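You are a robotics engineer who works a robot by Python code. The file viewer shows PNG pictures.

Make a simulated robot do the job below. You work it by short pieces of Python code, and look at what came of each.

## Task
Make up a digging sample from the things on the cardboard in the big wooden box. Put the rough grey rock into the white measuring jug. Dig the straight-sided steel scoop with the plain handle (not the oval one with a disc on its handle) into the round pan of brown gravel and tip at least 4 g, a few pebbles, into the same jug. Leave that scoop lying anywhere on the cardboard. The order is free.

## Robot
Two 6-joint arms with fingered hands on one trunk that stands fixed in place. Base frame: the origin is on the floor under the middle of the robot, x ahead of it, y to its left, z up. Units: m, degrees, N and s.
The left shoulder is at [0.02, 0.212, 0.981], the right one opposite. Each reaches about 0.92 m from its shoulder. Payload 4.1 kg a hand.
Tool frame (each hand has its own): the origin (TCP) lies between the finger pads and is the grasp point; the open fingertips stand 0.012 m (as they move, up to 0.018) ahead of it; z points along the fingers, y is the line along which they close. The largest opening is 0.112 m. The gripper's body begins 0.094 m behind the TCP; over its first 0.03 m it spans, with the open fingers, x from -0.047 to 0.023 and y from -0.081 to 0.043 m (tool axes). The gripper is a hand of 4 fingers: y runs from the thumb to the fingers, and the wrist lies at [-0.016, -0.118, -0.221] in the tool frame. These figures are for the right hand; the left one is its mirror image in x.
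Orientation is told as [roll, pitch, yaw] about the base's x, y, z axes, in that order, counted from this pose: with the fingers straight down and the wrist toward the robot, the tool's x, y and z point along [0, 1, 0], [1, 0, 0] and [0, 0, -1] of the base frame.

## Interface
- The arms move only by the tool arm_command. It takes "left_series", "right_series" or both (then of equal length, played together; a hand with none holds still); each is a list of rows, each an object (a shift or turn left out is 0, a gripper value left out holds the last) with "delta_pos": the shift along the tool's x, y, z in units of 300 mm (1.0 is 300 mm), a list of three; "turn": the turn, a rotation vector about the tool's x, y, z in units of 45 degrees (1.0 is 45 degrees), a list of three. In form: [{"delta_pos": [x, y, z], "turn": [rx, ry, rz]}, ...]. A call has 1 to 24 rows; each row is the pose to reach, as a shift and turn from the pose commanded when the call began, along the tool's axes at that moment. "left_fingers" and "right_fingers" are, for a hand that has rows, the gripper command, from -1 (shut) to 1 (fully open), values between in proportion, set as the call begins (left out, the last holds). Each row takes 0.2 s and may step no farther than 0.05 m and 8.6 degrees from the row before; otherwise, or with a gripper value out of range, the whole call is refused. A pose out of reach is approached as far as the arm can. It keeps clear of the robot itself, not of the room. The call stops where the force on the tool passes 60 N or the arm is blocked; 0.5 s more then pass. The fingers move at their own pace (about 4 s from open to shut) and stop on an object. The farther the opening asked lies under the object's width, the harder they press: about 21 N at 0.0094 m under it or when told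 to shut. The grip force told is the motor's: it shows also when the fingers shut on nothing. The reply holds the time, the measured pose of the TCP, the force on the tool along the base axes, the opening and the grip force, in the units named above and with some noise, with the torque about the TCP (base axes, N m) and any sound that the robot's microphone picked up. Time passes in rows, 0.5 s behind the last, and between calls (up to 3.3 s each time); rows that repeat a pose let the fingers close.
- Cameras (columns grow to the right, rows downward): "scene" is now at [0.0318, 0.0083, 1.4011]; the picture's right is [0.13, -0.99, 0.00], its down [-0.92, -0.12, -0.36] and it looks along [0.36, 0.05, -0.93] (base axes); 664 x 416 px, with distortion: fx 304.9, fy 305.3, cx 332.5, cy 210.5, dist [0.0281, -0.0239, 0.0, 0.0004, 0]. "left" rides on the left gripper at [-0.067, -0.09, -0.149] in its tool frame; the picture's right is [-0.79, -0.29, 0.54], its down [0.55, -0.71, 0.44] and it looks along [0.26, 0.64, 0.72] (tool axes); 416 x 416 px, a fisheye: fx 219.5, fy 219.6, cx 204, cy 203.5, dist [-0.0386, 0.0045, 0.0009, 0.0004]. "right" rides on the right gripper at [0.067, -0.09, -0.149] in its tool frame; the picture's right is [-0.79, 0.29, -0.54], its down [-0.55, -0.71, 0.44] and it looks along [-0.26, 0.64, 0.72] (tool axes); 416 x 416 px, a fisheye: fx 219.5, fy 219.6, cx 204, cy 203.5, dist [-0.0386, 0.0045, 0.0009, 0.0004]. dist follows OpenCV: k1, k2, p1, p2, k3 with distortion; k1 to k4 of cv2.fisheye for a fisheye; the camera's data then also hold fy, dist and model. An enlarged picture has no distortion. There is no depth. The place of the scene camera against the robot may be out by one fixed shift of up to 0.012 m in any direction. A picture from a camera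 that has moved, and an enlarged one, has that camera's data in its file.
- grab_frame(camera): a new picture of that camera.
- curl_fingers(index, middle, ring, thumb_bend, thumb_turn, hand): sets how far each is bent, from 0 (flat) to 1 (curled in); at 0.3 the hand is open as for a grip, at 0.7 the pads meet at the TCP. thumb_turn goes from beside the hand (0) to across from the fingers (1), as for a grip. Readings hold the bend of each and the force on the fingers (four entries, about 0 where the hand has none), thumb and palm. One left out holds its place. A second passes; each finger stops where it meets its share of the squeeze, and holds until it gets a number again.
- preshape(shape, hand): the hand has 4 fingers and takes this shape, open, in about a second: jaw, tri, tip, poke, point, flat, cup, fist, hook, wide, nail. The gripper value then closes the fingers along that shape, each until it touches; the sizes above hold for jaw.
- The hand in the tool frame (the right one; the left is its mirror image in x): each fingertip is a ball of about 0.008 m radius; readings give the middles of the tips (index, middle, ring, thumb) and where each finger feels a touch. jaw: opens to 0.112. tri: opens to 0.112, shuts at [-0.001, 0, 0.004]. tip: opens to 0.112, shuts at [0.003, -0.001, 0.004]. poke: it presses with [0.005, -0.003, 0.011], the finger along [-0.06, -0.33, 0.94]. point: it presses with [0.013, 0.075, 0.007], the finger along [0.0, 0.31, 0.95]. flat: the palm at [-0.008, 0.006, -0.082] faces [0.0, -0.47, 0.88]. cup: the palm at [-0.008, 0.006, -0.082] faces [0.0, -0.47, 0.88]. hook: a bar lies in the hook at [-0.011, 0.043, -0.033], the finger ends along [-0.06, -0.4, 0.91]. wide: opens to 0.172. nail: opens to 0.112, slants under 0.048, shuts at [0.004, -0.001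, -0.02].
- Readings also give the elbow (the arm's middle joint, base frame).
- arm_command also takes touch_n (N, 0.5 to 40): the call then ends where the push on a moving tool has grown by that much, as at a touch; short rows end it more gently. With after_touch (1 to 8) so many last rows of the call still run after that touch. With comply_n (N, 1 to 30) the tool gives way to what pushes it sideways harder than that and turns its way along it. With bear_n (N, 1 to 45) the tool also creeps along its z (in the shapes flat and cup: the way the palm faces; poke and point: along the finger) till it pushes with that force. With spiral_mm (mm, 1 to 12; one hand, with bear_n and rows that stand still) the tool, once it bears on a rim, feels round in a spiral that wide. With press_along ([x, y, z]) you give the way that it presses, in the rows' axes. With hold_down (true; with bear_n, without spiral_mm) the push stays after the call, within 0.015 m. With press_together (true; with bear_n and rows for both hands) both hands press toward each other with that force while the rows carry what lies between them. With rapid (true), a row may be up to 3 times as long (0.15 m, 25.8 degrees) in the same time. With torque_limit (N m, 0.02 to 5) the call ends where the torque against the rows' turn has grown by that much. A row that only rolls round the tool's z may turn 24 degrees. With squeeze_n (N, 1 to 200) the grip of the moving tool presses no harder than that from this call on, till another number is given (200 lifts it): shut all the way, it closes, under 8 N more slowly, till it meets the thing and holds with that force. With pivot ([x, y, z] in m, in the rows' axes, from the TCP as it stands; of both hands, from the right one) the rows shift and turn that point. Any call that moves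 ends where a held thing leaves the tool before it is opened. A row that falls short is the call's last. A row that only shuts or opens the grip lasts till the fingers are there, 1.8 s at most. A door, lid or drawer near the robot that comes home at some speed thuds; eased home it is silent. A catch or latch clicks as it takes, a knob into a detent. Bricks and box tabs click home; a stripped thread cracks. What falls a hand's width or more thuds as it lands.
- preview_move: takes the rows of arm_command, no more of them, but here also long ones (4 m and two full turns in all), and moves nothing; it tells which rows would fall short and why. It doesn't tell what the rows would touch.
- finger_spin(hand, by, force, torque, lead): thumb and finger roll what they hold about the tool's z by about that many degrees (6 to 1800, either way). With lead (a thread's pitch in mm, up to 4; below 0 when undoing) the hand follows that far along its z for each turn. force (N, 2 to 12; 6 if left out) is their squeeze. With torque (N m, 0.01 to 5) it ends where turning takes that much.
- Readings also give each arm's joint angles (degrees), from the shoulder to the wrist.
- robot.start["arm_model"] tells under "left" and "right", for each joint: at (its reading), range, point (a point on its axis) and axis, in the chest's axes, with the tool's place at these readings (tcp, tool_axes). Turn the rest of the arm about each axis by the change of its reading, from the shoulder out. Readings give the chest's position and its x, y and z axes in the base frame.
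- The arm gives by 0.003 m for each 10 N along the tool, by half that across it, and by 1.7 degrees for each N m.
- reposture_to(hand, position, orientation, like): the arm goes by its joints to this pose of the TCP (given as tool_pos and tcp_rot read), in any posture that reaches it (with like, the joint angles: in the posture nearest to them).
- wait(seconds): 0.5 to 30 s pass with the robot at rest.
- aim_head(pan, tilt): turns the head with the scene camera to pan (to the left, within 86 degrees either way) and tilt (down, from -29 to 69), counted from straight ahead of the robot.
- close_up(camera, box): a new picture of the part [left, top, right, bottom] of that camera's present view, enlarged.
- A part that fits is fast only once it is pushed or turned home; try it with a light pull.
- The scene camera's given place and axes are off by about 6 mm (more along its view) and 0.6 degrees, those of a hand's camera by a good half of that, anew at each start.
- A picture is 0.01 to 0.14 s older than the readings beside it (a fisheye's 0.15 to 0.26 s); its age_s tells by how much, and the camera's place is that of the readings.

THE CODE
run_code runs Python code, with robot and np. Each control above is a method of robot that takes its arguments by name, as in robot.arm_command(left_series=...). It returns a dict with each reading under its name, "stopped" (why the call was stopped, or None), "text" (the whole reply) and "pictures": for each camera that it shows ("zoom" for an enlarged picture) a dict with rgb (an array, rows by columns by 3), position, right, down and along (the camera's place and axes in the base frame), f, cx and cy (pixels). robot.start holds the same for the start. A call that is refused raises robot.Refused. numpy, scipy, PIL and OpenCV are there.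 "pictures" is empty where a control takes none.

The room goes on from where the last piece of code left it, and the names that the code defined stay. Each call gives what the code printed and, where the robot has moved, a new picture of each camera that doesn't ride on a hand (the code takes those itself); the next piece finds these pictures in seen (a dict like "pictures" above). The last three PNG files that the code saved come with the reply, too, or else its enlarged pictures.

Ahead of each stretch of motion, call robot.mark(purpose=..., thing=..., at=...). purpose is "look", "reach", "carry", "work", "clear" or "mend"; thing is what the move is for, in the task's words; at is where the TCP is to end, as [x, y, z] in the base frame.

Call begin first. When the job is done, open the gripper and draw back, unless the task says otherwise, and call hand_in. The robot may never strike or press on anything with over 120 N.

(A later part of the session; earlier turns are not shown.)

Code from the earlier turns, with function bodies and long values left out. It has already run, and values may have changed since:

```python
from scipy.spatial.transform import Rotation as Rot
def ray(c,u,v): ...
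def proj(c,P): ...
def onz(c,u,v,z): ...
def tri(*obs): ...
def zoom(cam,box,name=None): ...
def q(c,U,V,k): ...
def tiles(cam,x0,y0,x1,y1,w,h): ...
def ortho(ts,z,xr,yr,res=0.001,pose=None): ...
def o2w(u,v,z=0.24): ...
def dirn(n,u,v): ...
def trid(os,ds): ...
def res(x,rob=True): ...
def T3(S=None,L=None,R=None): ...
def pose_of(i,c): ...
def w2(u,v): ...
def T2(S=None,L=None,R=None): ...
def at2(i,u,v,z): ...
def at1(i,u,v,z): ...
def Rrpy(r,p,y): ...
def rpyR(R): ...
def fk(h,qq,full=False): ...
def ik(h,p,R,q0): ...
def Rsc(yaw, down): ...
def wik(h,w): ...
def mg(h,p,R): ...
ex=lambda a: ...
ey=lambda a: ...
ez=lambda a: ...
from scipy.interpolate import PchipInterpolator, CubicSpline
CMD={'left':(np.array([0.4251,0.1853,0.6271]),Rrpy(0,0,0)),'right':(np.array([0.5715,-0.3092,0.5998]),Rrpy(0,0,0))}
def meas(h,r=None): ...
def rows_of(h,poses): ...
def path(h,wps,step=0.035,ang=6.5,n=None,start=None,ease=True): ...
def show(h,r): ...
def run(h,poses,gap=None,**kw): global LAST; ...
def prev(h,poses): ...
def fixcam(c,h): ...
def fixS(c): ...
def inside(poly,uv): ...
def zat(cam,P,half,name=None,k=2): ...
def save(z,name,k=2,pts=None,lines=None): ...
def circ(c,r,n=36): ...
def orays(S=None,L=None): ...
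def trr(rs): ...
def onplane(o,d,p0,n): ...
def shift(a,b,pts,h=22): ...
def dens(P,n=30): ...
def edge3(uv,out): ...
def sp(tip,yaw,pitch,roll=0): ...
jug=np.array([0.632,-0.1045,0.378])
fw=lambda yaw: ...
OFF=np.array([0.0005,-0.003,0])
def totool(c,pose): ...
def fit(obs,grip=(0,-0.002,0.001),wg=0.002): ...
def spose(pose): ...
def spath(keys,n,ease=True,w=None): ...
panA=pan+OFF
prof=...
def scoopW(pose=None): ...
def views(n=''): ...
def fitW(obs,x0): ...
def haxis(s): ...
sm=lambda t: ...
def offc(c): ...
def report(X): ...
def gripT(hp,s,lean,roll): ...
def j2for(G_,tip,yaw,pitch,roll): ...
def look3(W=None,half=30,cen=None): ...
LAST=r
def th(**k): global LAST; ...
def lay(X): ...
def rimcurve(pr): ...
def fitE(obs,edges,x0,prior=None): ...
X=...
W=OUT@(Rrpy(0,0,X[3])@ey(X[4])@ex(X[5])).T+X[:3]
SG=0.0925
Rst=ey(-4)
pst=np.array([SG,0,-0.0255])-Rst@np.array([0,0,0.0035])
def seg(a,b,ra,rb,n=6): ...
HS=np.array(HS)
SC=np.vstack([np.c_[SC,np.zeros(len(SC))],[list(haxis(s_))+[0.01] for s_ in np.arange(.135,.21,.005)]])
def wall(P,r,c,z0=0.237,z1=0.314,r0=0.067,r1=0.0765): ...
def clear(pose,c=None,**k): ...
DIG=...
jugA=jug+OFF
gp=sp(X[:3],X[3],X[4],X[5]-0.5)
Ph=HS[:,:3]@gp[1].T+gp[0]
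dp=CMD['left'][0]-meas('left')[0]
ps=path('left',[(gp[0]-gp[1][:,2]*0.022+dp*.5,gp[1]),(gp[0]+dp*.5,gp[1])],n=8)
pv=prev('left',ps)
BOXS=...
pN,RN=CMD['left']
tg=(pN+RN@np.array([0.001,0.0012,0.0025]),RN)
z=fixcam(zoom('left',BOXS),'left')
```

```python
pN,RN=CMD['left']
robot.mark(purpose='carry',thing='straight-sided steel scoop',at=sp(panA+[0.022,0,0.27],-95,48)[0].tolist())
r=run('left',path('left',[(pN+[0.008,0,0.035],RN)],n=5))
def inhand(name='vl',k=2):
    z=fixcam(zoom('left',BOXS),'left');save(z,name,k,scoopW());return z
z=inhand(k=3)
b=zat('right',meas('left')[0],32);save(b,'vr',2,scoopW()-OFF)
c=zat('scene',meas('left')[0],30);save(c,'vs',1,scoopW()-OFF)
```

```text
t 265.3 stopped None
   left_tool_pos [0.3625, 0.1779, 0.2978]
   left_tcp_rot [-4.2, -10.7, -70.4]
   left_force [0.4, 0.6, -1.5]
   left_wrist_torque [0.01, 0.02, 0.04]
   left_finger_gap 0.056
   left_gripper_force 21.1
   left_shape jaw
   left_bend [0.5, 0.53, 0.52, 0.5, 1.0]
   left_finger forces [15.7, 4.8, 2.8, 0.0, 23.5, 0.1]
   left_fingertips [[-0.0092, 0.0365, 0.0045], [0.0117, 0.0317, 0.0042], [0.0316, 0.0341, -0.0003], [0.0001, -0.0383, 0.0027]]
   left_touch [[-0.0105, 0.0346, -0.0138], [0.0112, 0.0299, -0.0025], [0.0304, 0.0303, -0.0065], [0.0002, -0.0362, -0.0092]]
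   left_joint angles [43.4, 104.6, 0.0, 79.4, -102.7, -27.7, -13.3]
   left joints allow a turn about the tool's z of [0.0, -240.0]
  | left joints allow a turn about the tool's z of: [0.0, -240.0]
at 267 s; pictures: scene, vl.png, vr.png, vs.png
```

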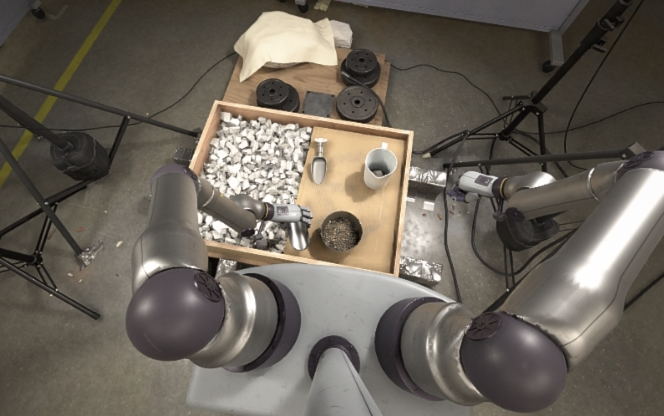

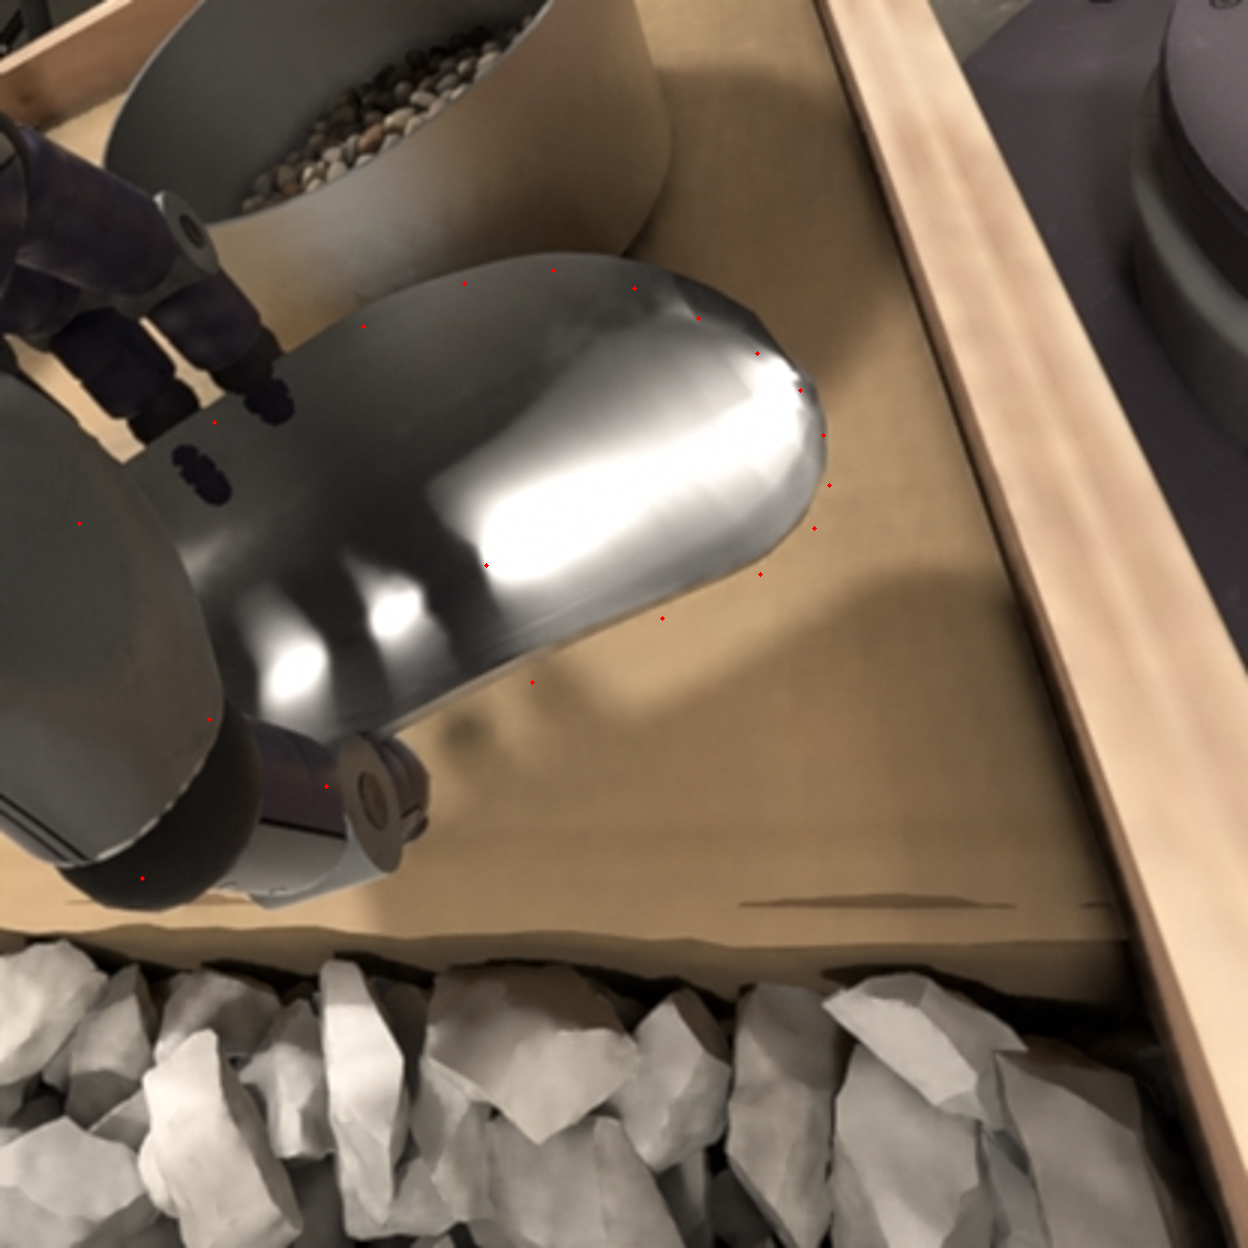

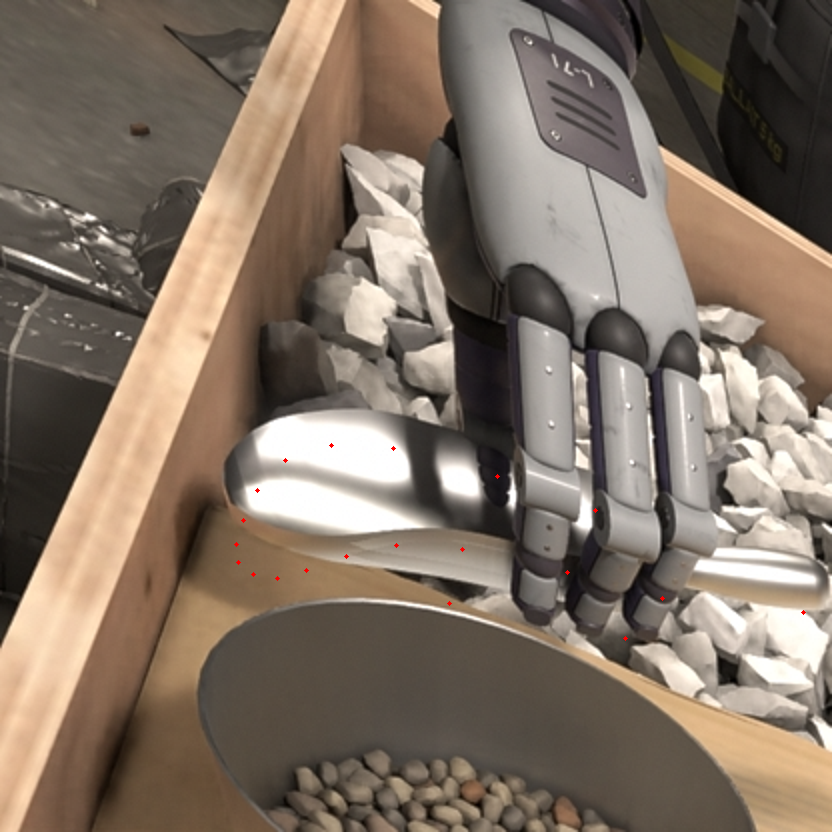

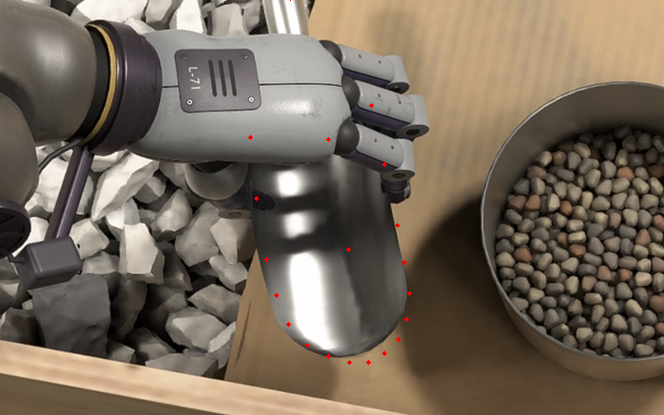

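```python
r=run('left',[CMD['left']]*3,gap=0,squeeze_n=8)
z1=inhand(k=2)
b=zat('right',meas('left')[0],32);save(b,'vr',2,scoopW()-OFF)
c=zat('scene',meas('left')[0],30);save(c,'vs',2,scoopW()-OFF);VA=(z1,offc(b),offc(c))
```

```text
t 271.2 stopped None
   left_tool_pos [0.3624, 0.1779, 0.2976]
   left_tcp_rot [-4.2, -10.8, -70.5]
   left_force [0.0, 0.7, -1.2]
   left_mean force [-0.12, -0.33, -1.01]
   left_wrist_torque [0.01, 0.01, -0.02]
   left_finger_gap 0.0574
   left_gripper_force 8.5
   left_shape jaw
   left_bend [0.49, 0.52, 0.52, 0.5, 1.0]
   left_finger forces [7.3, 2.5, 1.3, 0.0, 10.8, 0.0]
   left_fingertips [[-0.0092, 0.0365, 0.0045], [0.0103, 0.0334, 0.0042], [0.0316, 0.0341, -0.0003], [0.0, -0.0398, 0.0024]]
   left_touch [[-0.0105, 0.0349, -0.0138], [0.0105, 0.0296, -0.0029], [0.0312, 0.0301, -0.0067], [0.0, -0.0362, -0.0106]]
   left_joint angles [43.5, 104.6, 0.0, 79.4, -102.9, -27.7, -13.2]
   left joints allow a turn about the tool's z of [0.0, -240.0]
  | left joints allow a turn about the tool's z of: [0.0, -240.0]
at 272 s; pictures: scene, vl.png, vr.png, vs.png
```

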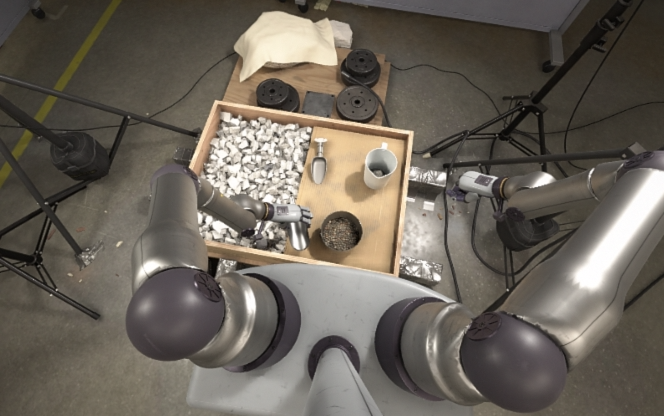

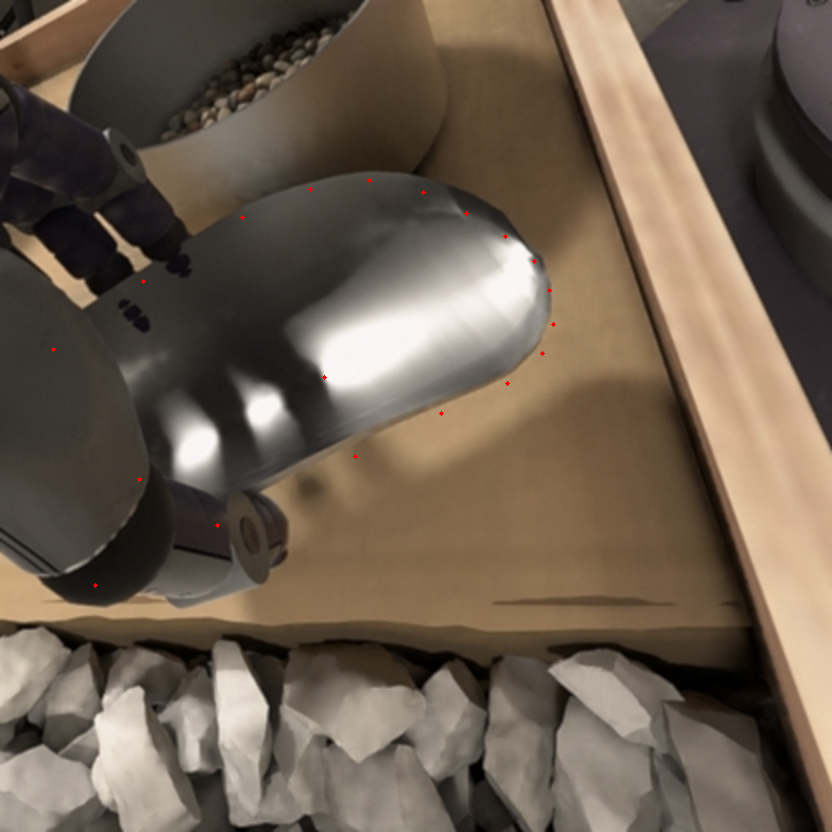

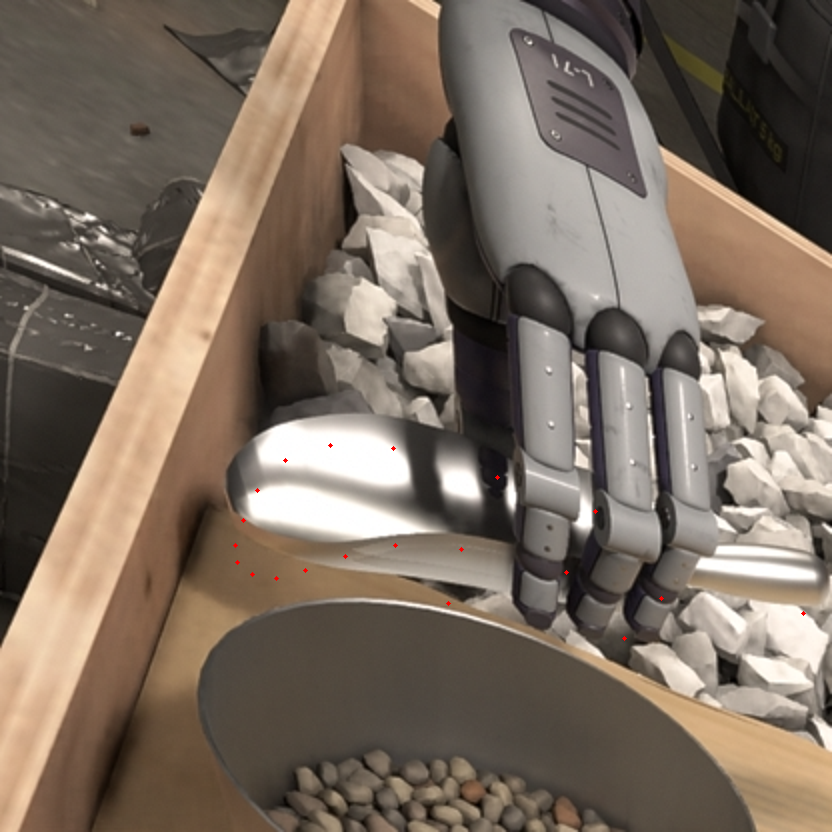

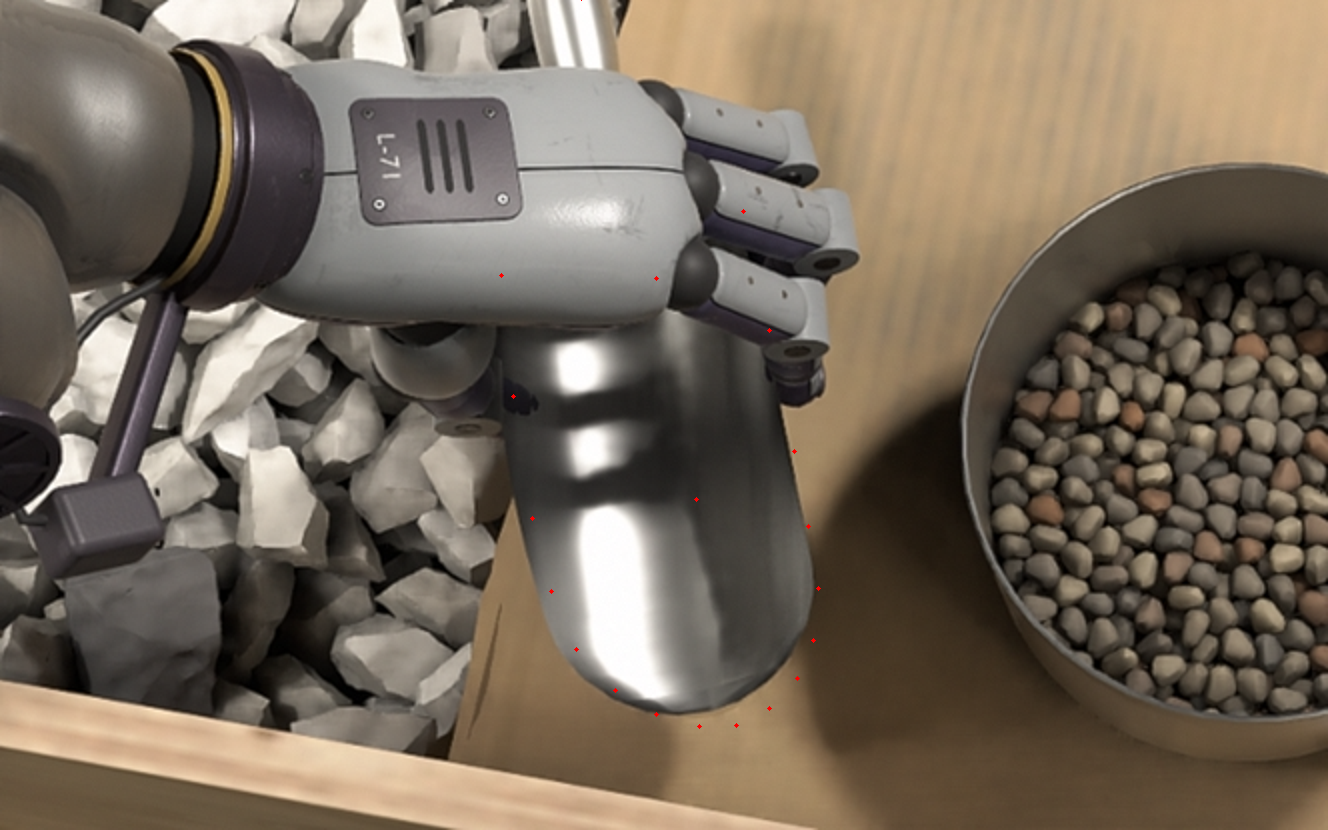

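```python
a,bS,cS=VA
edges=[ray(*q(a,u,v,2)) for u,v in[(90,310),(243,210),(310,181),(375,171),(440,183),(500,219),(551,300),(537,345),(505,377),(400,426),(270,485)]]+[ray(*q(cS,u,v,2)) for u,v in[(512,490),(545,610),(785,410),(812,570)]]+[ray(*q(bS,u,v,2)) for u,v in[(350,414),(430,426),(270,434),(440,535),(505,541)]]
t_,y_,p_,r_=spose(meas('left'))
X=fitE([('ball',ray(*q(bS,805,578,2)),.002),('tip',ray(*q(cS,690,714,2)),.003)],edges,[*(t_+[0,0,.006]),y_,p_,r_]);report(X)
def setgrip(X):
    global Rst,pst
    Rs=Rrpy(0,0,X[3])@ey(X[4])@ex(X[5]);p,R=meas('left');Rst=Rs.T@R;pst=Rs.T@(p-X[:3]);print('pst',pst,'Rst',np.degrees(Rot.from_matrix(Rst).as_rotvec()))
setgrip(X)
W=scoopW();save(a,'vl',2,W);save(bS,'vr',2,W);save(cS,'vs',1,W)
for yaw in(-110,-100,-90):
    print(yaw,[mg('left',*sp(panA+fw(yaw)*d+[0,0,z],yaw,pt))[1] for d,z,pt in DIG])
print(np.array([clear(sp(panA+fw(-90)*d+[0,0,z],-90,pt)) for d,z,pt in DIG]).T)
```

```text
[  0.2748   0.1456   0.2752 -70.0567   1.0727  -6.7716] rms 0.9379172539454508 2.7341304964105713
BL [0.3837 0.2265 0.3067] tool [ 0.035  -0.0363 -0.0188]
BR [0.4077 0.1613 0.315 ] tool [ 0.0362  0.0334 -0.0141]
tip [0.2748 0.1456 0.2752] tool [-0.0915 -0.003   0.029 ]
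grip [0.4212 0.2022 0.3004] tool [ 0.0632 -0.0027 -0.0081]
ball [0.4693 0.2205 0.305 ] tool [ 0.1141 -0.003  -0.0165]
[[ 0.9957  0.0106  0.0925]
 [-0.0041  0.9975 -0.0704]
 [-0.093   0.0697  0.9932]]
pst [ 0.0937  0.0019 -0.0206] Rst [-4.0211 -5.3263  0.422 ]
-110 [np.float64(111.6), np.float64(113.9), np.float64(114.1), np.float64(113.8), np.float64(113.7), np.float64(112.7), np.float64(112.3), np.float64(115.2), np.float64(123.0)]
-100 [np.float64(111.9), np.float64(114.2), np.float64(114.4), np.float64(113.8), np.float64(113.4), np.float64(112.1), np.float64(111.0), np.float64(112.0), np.float64(115.1)]
-90 [np.float64(112.8), np.float64(115.2), np.float64(115.3), np.float64(114.3), np.float64(113.8), np.float64(112.1), np.float64(110.3), np.float64(109.8), np.float64(110.9)]
[[0.0084 0.0067 0.0057 0.0016 0.0087 0.0091 0.0073 0.0044 0.0136]
 [0.0196 0.003  0.0055 0.0062 0.0032 0.0042 0.0056 0.0134 0.0268]]
at 272 s; pictures: vl.png, vr.png, vs.png
```

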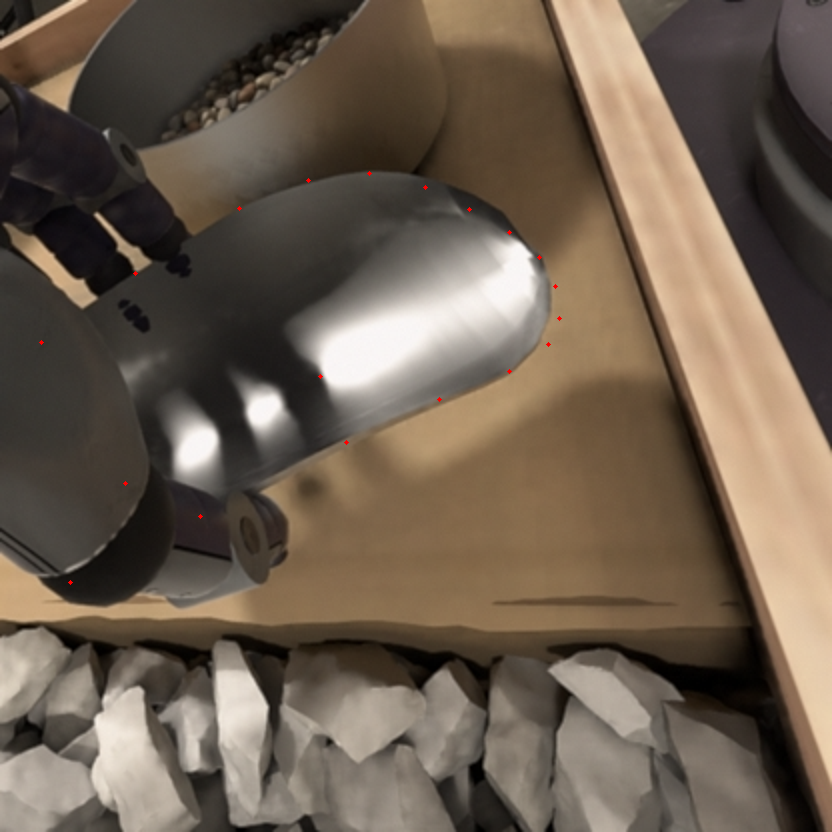

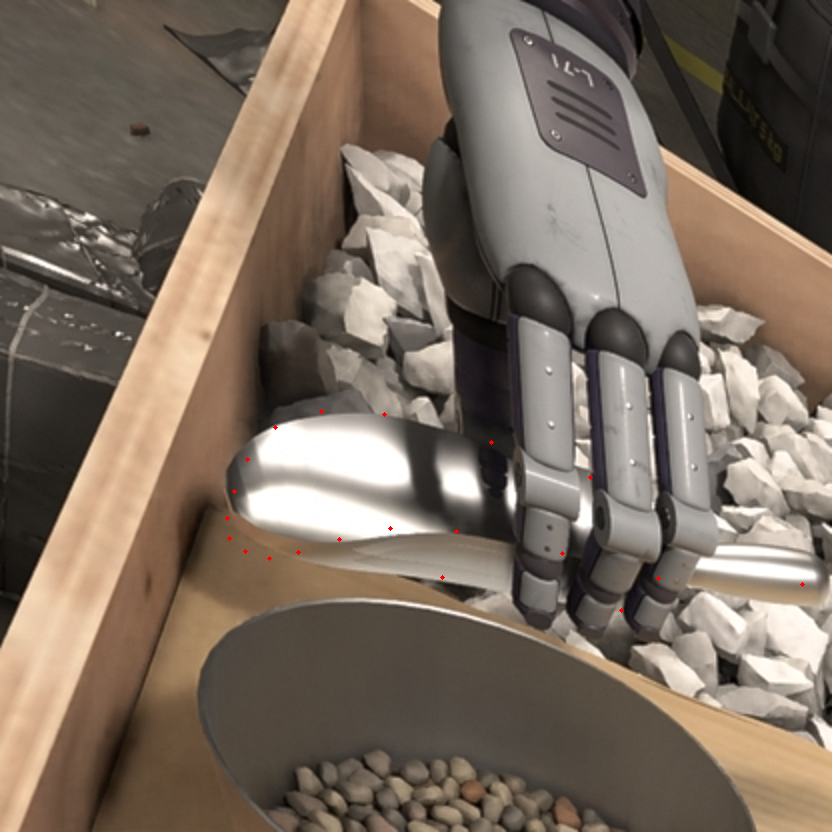

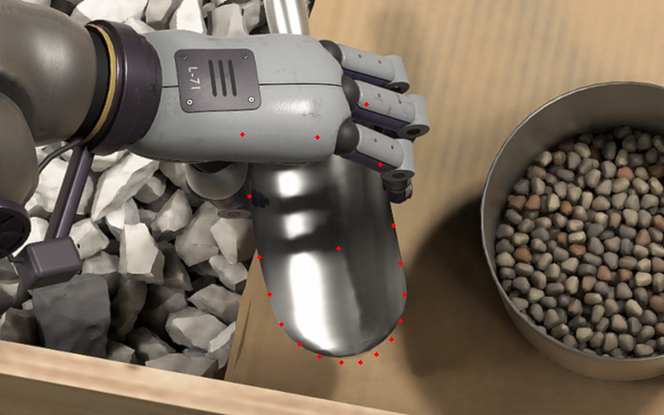

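```python
HS=[]
seg((-.009,.0365,.004),(-.013,.047,-.040),.008,.012);seg((-.013,.047,-.04),(-.013,.03,-.08),.012,.011)
seg((.011,.033,.004),(.011,.053,-.028),.008,.012);seg((.011,.053,-.028),(.011,.033,-.072),.012,.011)
seg((.032,.034,0),(.033,.050,-.033),.008,.012);seg((.033,.05,-.033),(.035,.03,-.075),.012,.011)
seg((0,-.039,.003),(0,-.045,-.018),.009,.014);seg((0,-.045,-.018),(-.005,-.048,-.062),.014,.016)
HS=np.array(HS)
YD=-92
def dk(d,z,pt,ro=2,yaw=None,lat=0):
    yaw=YD if yaw is None else yaw
    return (panA+fw(YD)*d+Rrpy(0,0,YD)[:,1]*lat+[0,0,z],yaw,pt,ro)
t,y,pt,ro=spose(CMD['left'])
ps=spath([(t+[0.02,-0.005,0.058],-75,18,-3),(np.array([0.36,0.05,0.345]),-88,40,1),dk(-0.018,0.315,47),dk(-0.018,0.272,49)],20)
qq=LAST['left_joint angles']
def clearabs(pose,c=None,**k):
    c=panA if c is None else c;p,R=pose;Rs=R@Rst.T
    P=np.vstack([(SC[:,:3]-pst)@Rs.T+p,HS[:,:3]@R.T+p]);r=np.r_[SC[:,3],HS[:,3]]
    k={**dict(z0=0.237,z1=0.314,r0=0.067,r1=0.0765),**k}
    A=np.array([k['r0'],k['z0']]);B=np.array([k['r1'],k['z1']]);Q=np.c_[np.hypot(P[:,0]-c[0],P[:,1]-c[1]),P[:,2]]
    t_=np.clip((Q-A)@(B-A)/((B-A)@(B-A)),0,1);return round(float((np.linalg.norm(Q-A-t_[:,None]*(B-A),axis=1)-r).min()),4)
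cl=[clearabs(a_) for a_ in ps];print(cl)
for a_ in ps: qq,e=ik('left',*a_,qq)
print(qq,e);pv=prev('left',ps);print(pv)
def look4(half=30):
    W=scoopW();tip=spose(meas('left'))[0];ring=circ([*panA[:2],0.314],0.0775,24)
    z=fixcam(zoom('left',[175,130,345,300]),'left');save(z,'vl',2,np.vstack([W,ring]))
    b=offc(zat('right',tip*.5+meas('left')[0]*.5,half));save(b,'vr',2,np.vstack([W,ring]))
    c=offc(zat('scene',tip*.6+meas('left')[0]*.4,half));save(c,'vs',2,np.vstack([W,ring]));return z,b,c
if pv.startswith('every') and min(cl)>0.007:
    robot.mark(purpose='carry',thing='straight-sided steel scoop',at=ps[-1][0].tolist())
    r=run('left',ps,gap=0,squeeze_n=17);print(spose(meas('left')),spose(CMD['left']));VA=look4(38)
```

```text
[0.039, 0.0392, 0.0395, 0.0435, 0.0507, 0.0533, 0.0528, 0.0481, 0.0406, 0.0336, 0.0296, 0.0338, 0.0418, 0.0488, 0.0521, 0.0428, 0.0329, 0.0243, 0.0186, 0.0166]
[  7.4 111.    0.   93.  -33.5 -59.7 -95.6] 0.0
every row is in reach
left fingertips at the last pose, as now bent (base frame): [[0.422, -0.027, 0.349], [0.436, -0.024, 0.364], [0.448, -0.025, 0.38], [0.433, 0.049, 0.355]]
t 280.5 stopped None
   left_tool_pos [0.4282, 0.0098, 0.3571]
   left_tcp_rot [43.9, -1.2, -93.9]
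   left_force [0.6, 0.7, -1.7]
   left_wrist_torque [0.01, 0.02, -0.01]
   left_finger_gap 0.0563
   left_gripper_force 16.9
   left_shape jaw
   left_bend [0.49, 0.53, 0.52, 0.5, 1.0]
   left_finger forces [12.5, 3.9, 2.4, 0.0, 18.9, 0.0]
   left_fingertips [[-0.0096, 0.0374, 0.0039], [0.0112, 0.0315, 0.004], [0.0304, 0.0328, 0.0001], [0.0001, -0.0383, 0.0032]]
   left_touch [[-0.011, 0.035, -0.0134], [0.0108, 0.0295, -0.0035], [0.0312, 0.0295, -0.008], [0.0005, -0.0362, -0.0092]]
   left_joint angles [7.7, 110.8, 0.0, 93.5, -33.9, -60.1, -96.0]
   left joints allow a turn about the tool's z of [60.0, -20.0]
  | left joints allow a turn about the tool's z of: [60.0, -20.0]
(array([0.3826, 0.0141, 0.2727]), np.float64(-92.14974353685528), np.float64(49.21412031899828), np.float64(1.9258583229073247)) (array([0.3825, 0.0139, 0.272 ]), np.float64(-92.00000000000004), np.float64(49.00000000000001), np.float64(2.0000000000000284))
at 282 s; pictures: scene, vl.png, vr.png, vs.png
```

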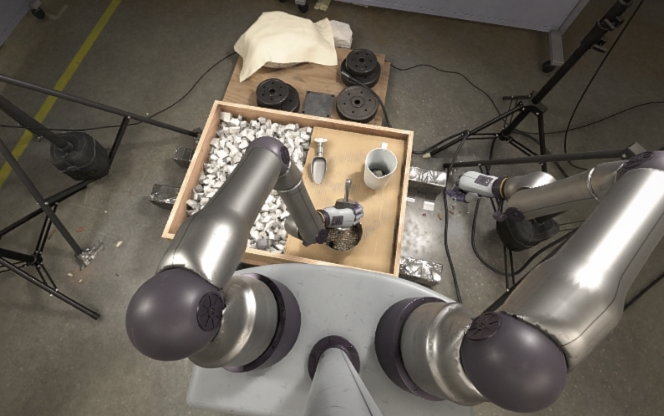

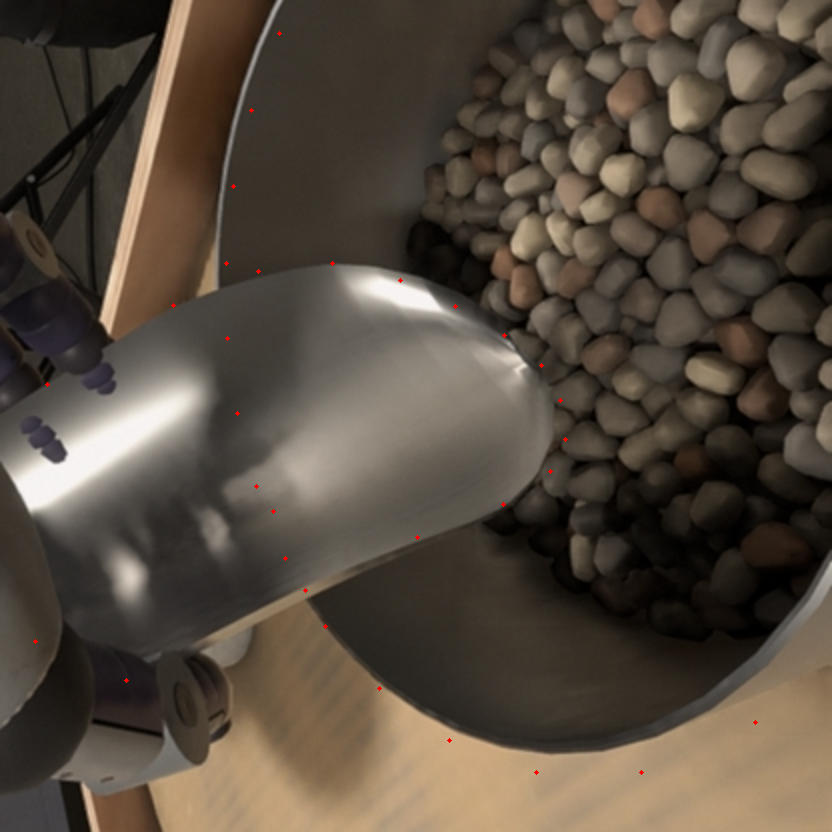

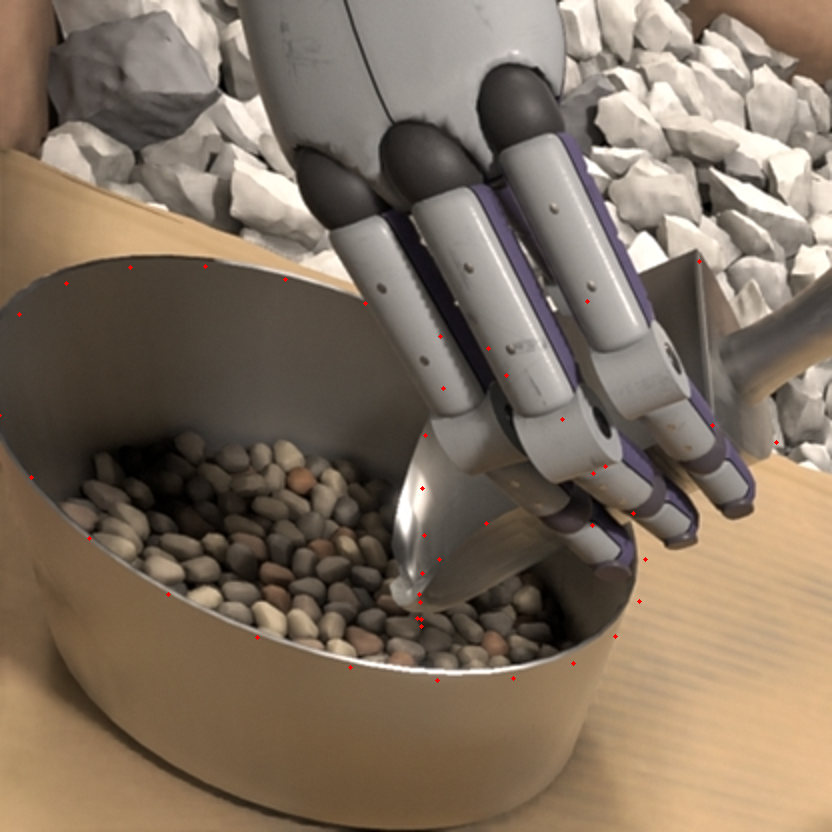

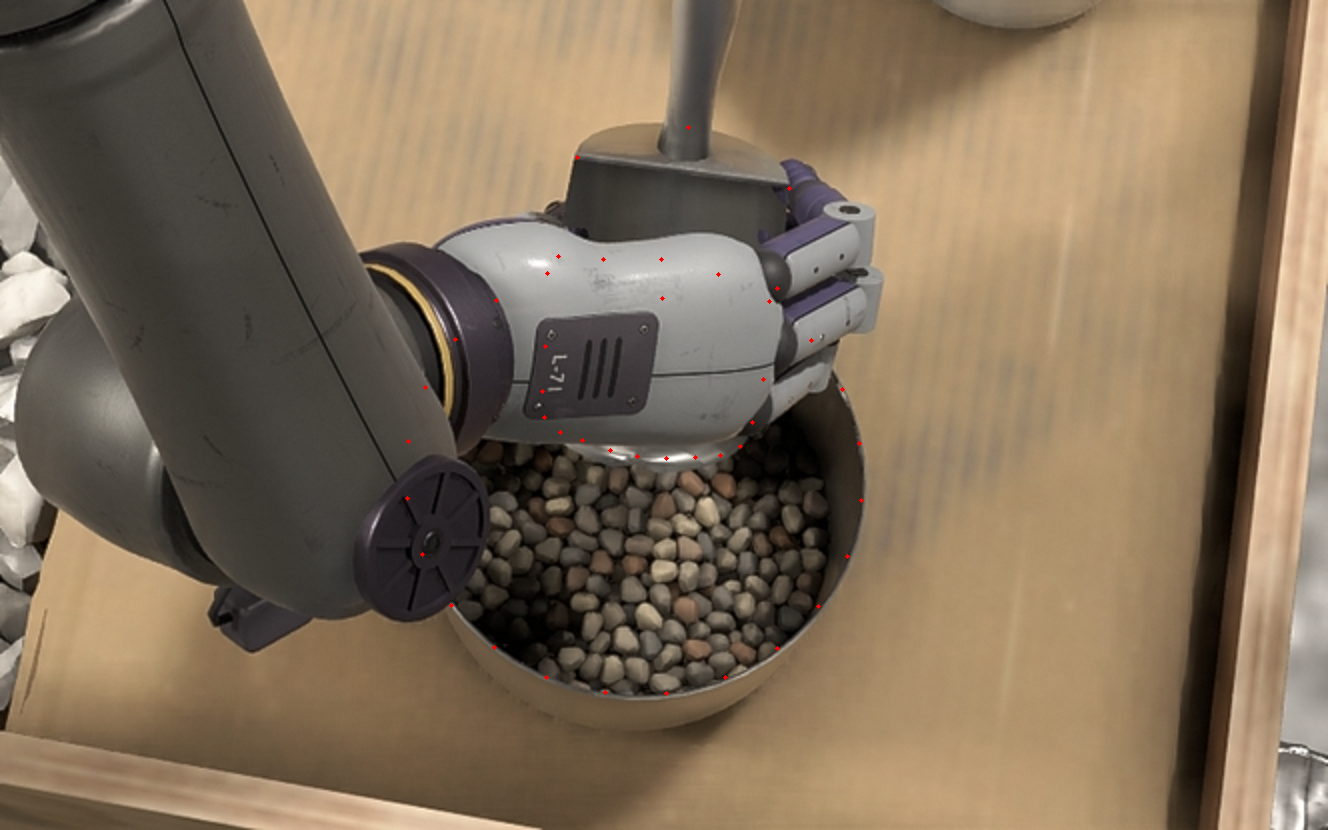

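```python
ps=spath([dk(-0.001,0.250,46),dk(0.015,0.2445,42),dk(0.032,0.244,37),dk(0.043,0.2455,32)],18,ease=False,w=[28,17,17,12])
print(np.array([clear(a_,z1=0.317) for a_ in ps]).T);pv=prev('left',ps);print(pv)
if pv.startswith('every'):
    robot.mark(purpose='work',thing='round pan of brown gravel',at=ps[-1][0].tolist())
    r=run('left',ps,touch_n=4.5);print(spose(meas('left')));VA=look4(38)
```

```text
[[0.013  0.0115 0.0104 0.0093 0.0085 0.0081 0.0078 0.0075 0.0074 0.0073 0.0074 0.0077 0.0078 0.0077 0.0072 0.0075 0.0085 0.0095]
 [0.0193 0.0157 0.0127 0.0105 0.0092 0.0077 0.0069 0.0069 0.0077 0.0085 0.0089 0.01   0.0113 0.0127 0.0116 0.0103 0.009  0.0078]]
every row is in reach
left fingertips at the last pose, as now bent (base frame): [[0.381, -0.025, 0.308], [0.399, -0.022, 0.317], [0.415, -0.023, 0.329], [0.393, 0.049, 0.31]]
resync; off by [ 0.0268 -0.0009  0.0232]
t 287.6 stopped stopped in row 8 (left hand): the force on the tool changed by as much as was asked; the commanded pose now lies on the row's line, as far along as the tool got
   left_tool_pos [0.4168, 0.0101, 0.3357]
   left_tcp_rot [41.0, -1.4, -93.7]
   left_force [0.8, 0.1, 1.2]
   left_wrist_torque [0.02, 0.04, -0.03]
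   left_finger_gap 0.0565
   left_gripper_force 17.6
   left_shape jaw
   left_bend [0.49, 0.53, 0.52, 0.5, 1.0]
   left_finger forces [13.2, 4.0, 1.9, 0.0, 18.6, 0.0]
   left_fingertips [[-0.0087, 0.037, 0.005], [0.0112, 0.0315, 0.004], [0.0304, 0.0328, 0.0001], [0.0001, -0.0383, 0.0032]]
   left_touch [[-0.0101, 0.0359, -0.0133], [0.0094, 0.0305, -0.0043], [0.0308, 0.0305, -0.0089], [0.0, -0.0364, -0.0098]]
   left_joint angles [8.9, 113.1, 0.0, 90.1, -34.8, -56.6, -93.9]
   left joints allow a turn about the tool's z of [60.0, -20.0]
  | left joints allow a turn about the tool's z of: [60.0, -20.0]
  | stopped in row 8 (left hand): the force on the tool changed by as much as was asked; the commanded pose now lies on the row's line, as far along as the tool got
(array([0.367 , 0.0143, 0.2538]), np.float64(-91.89447070734948), np.float64(46.310054917979535), np.float64(1.7623684951926044))
at 289 s; pictures: scene, vl.png, vr.png, vs.png
```

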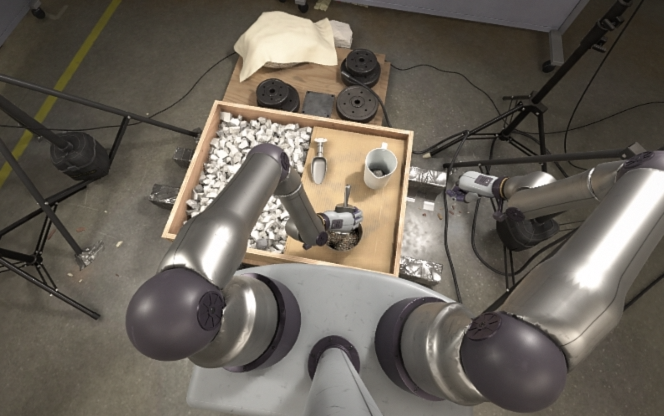

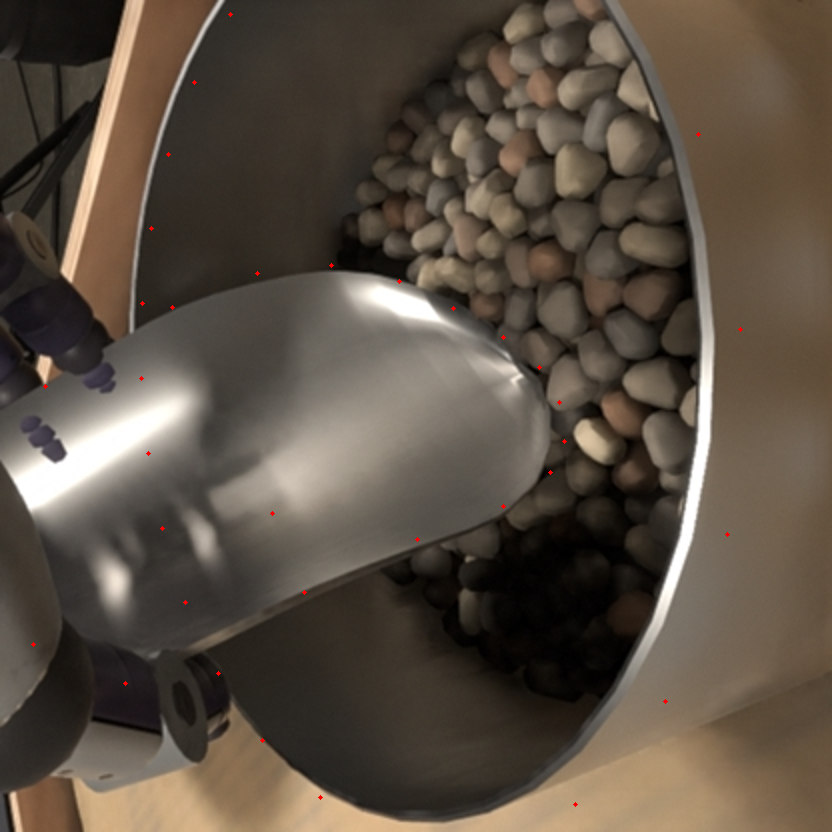

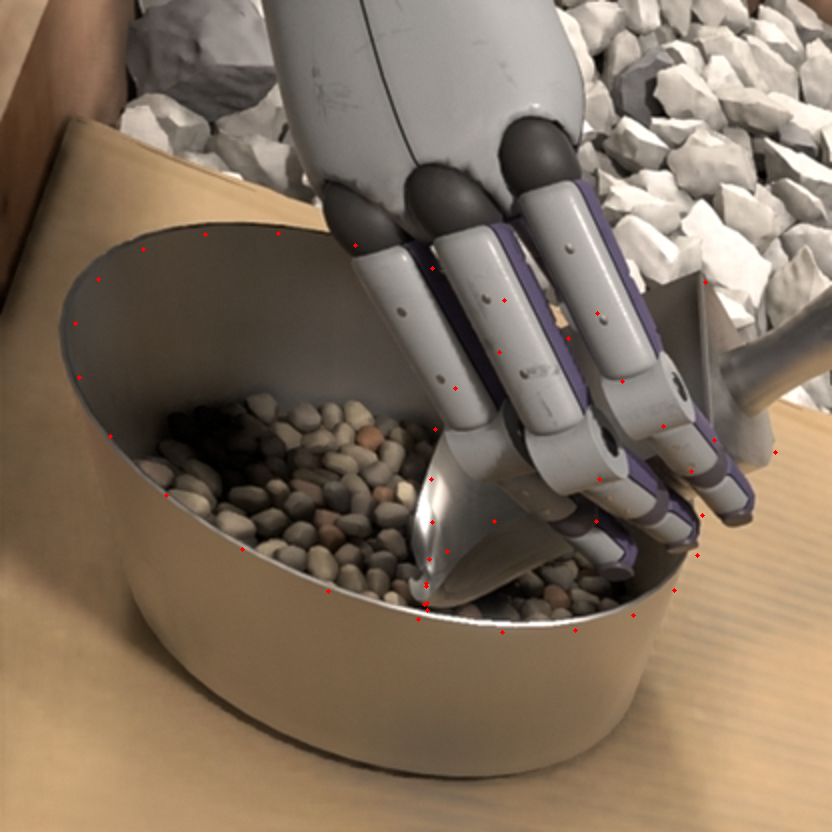

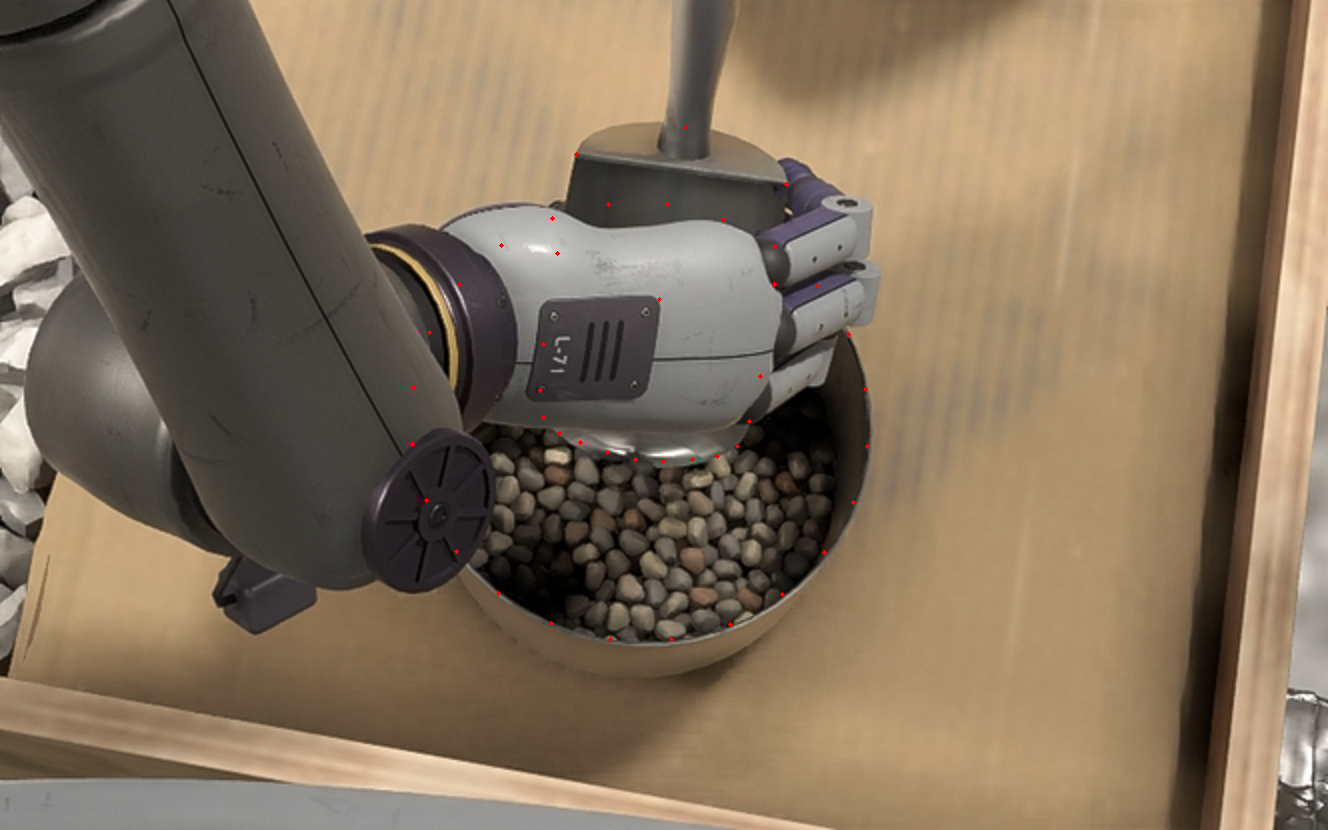

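```python
def curd():
    t,y,pt,ro=spose(CMD['left']);return (t-panA)@fw(YD),t[2],pt
def digrows(keys,n,wig=0.002,wr=2.5):
    K=np.array([curd()]+keys);s=np.r_[0,np.cumsum(np.linalg.norm(np.diff(K*[1,1,0.0008],axis=0),axis=1))];f=PchipInterpolator(s,K)
    out=[]
    for i,k in enumerate(f(np.arange(1,n+1)/n*s[-1])):
        w=(1 if i%2 else -1)*(i<n-1);out.append(sp(*dk(k[0],k[1],k[2],ro=2-wr*w,lat=wig*w)))
    return out
ps=digrows([(0.008,0.251,44),(0.020,0.2465,41),(0.032,0.245,37)],14)
print(np.array([clear(a_,z1=0.317) for a_ in ps]).T.min(1))
r=run('left',ps,touch_n=4);print(spose(meas('left')),curd());VA=look4(38)
```

```text
[0.0079 0.0089]
resync; off by [ 0.0169 -0.0008  0.0145]
t 293.9 stopped stopped in row 5 (left hand): the force on the tool changed by as much as was asked; the commanded pose now lies on the row's line, as far along as the tool got
   left_tool_pos [0.4118, 0.01, 0.3323]
   left_tcp_rot [38.9, -1.4, -93.9]
   left_force [1.8, 0.4, 3.0]
   left_wrist_torque [0.07, 0.06, -0.04]
   left_finger_gap 0.0562
   left_gripper_force 16.9
   left_shape jaw
   left_bend [0.49, 0.53, 0.53, 0.5, 1.0]
   left_finger forces [13.9, 3.4, 2.0, 0.1, 19.4, 0.0]
   left_fingertips [[-0.008, 0.0367, 0.0039], [0.0112, 0.0315, 0.004], [0.0304, 0.0328, 0.0001], [0.0001, -0.0383, 0.0032]]
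   left_touch [[-0.0101, 0.0357, -0.0135], [0.0106, 0.0302, -0.005], [0.0311, 0.0346, -0.0191], [0.0, -0.0357, -0.0101]]
   left_joint angles [8.6, 112.8, 0.0, 90.0, -34.8, -54.7, -92.4]
   left joints allow a turn about the tool's z of [50.0, -20.0]
  | left joints allow a turn about the tool's z of: [50.0, -20.0]
  | stopped in row 5 (left hand): the force on the tool changed by as much as was asked; the commanded pose now lies on the row's line, as far along as the tool got
(array([0.359 , 0.0146, 0.2523]), np.float64(-92.21039943957264), np.float64(44.211657751721695), np.float64(1.853320023840004)) (np.float64(0.005471305377332013), np.float64(0.25225033392149987), np.float64(44.211657751721695))
at 296 s; pictures: scene, vl.png, vr.png, vs.png
```

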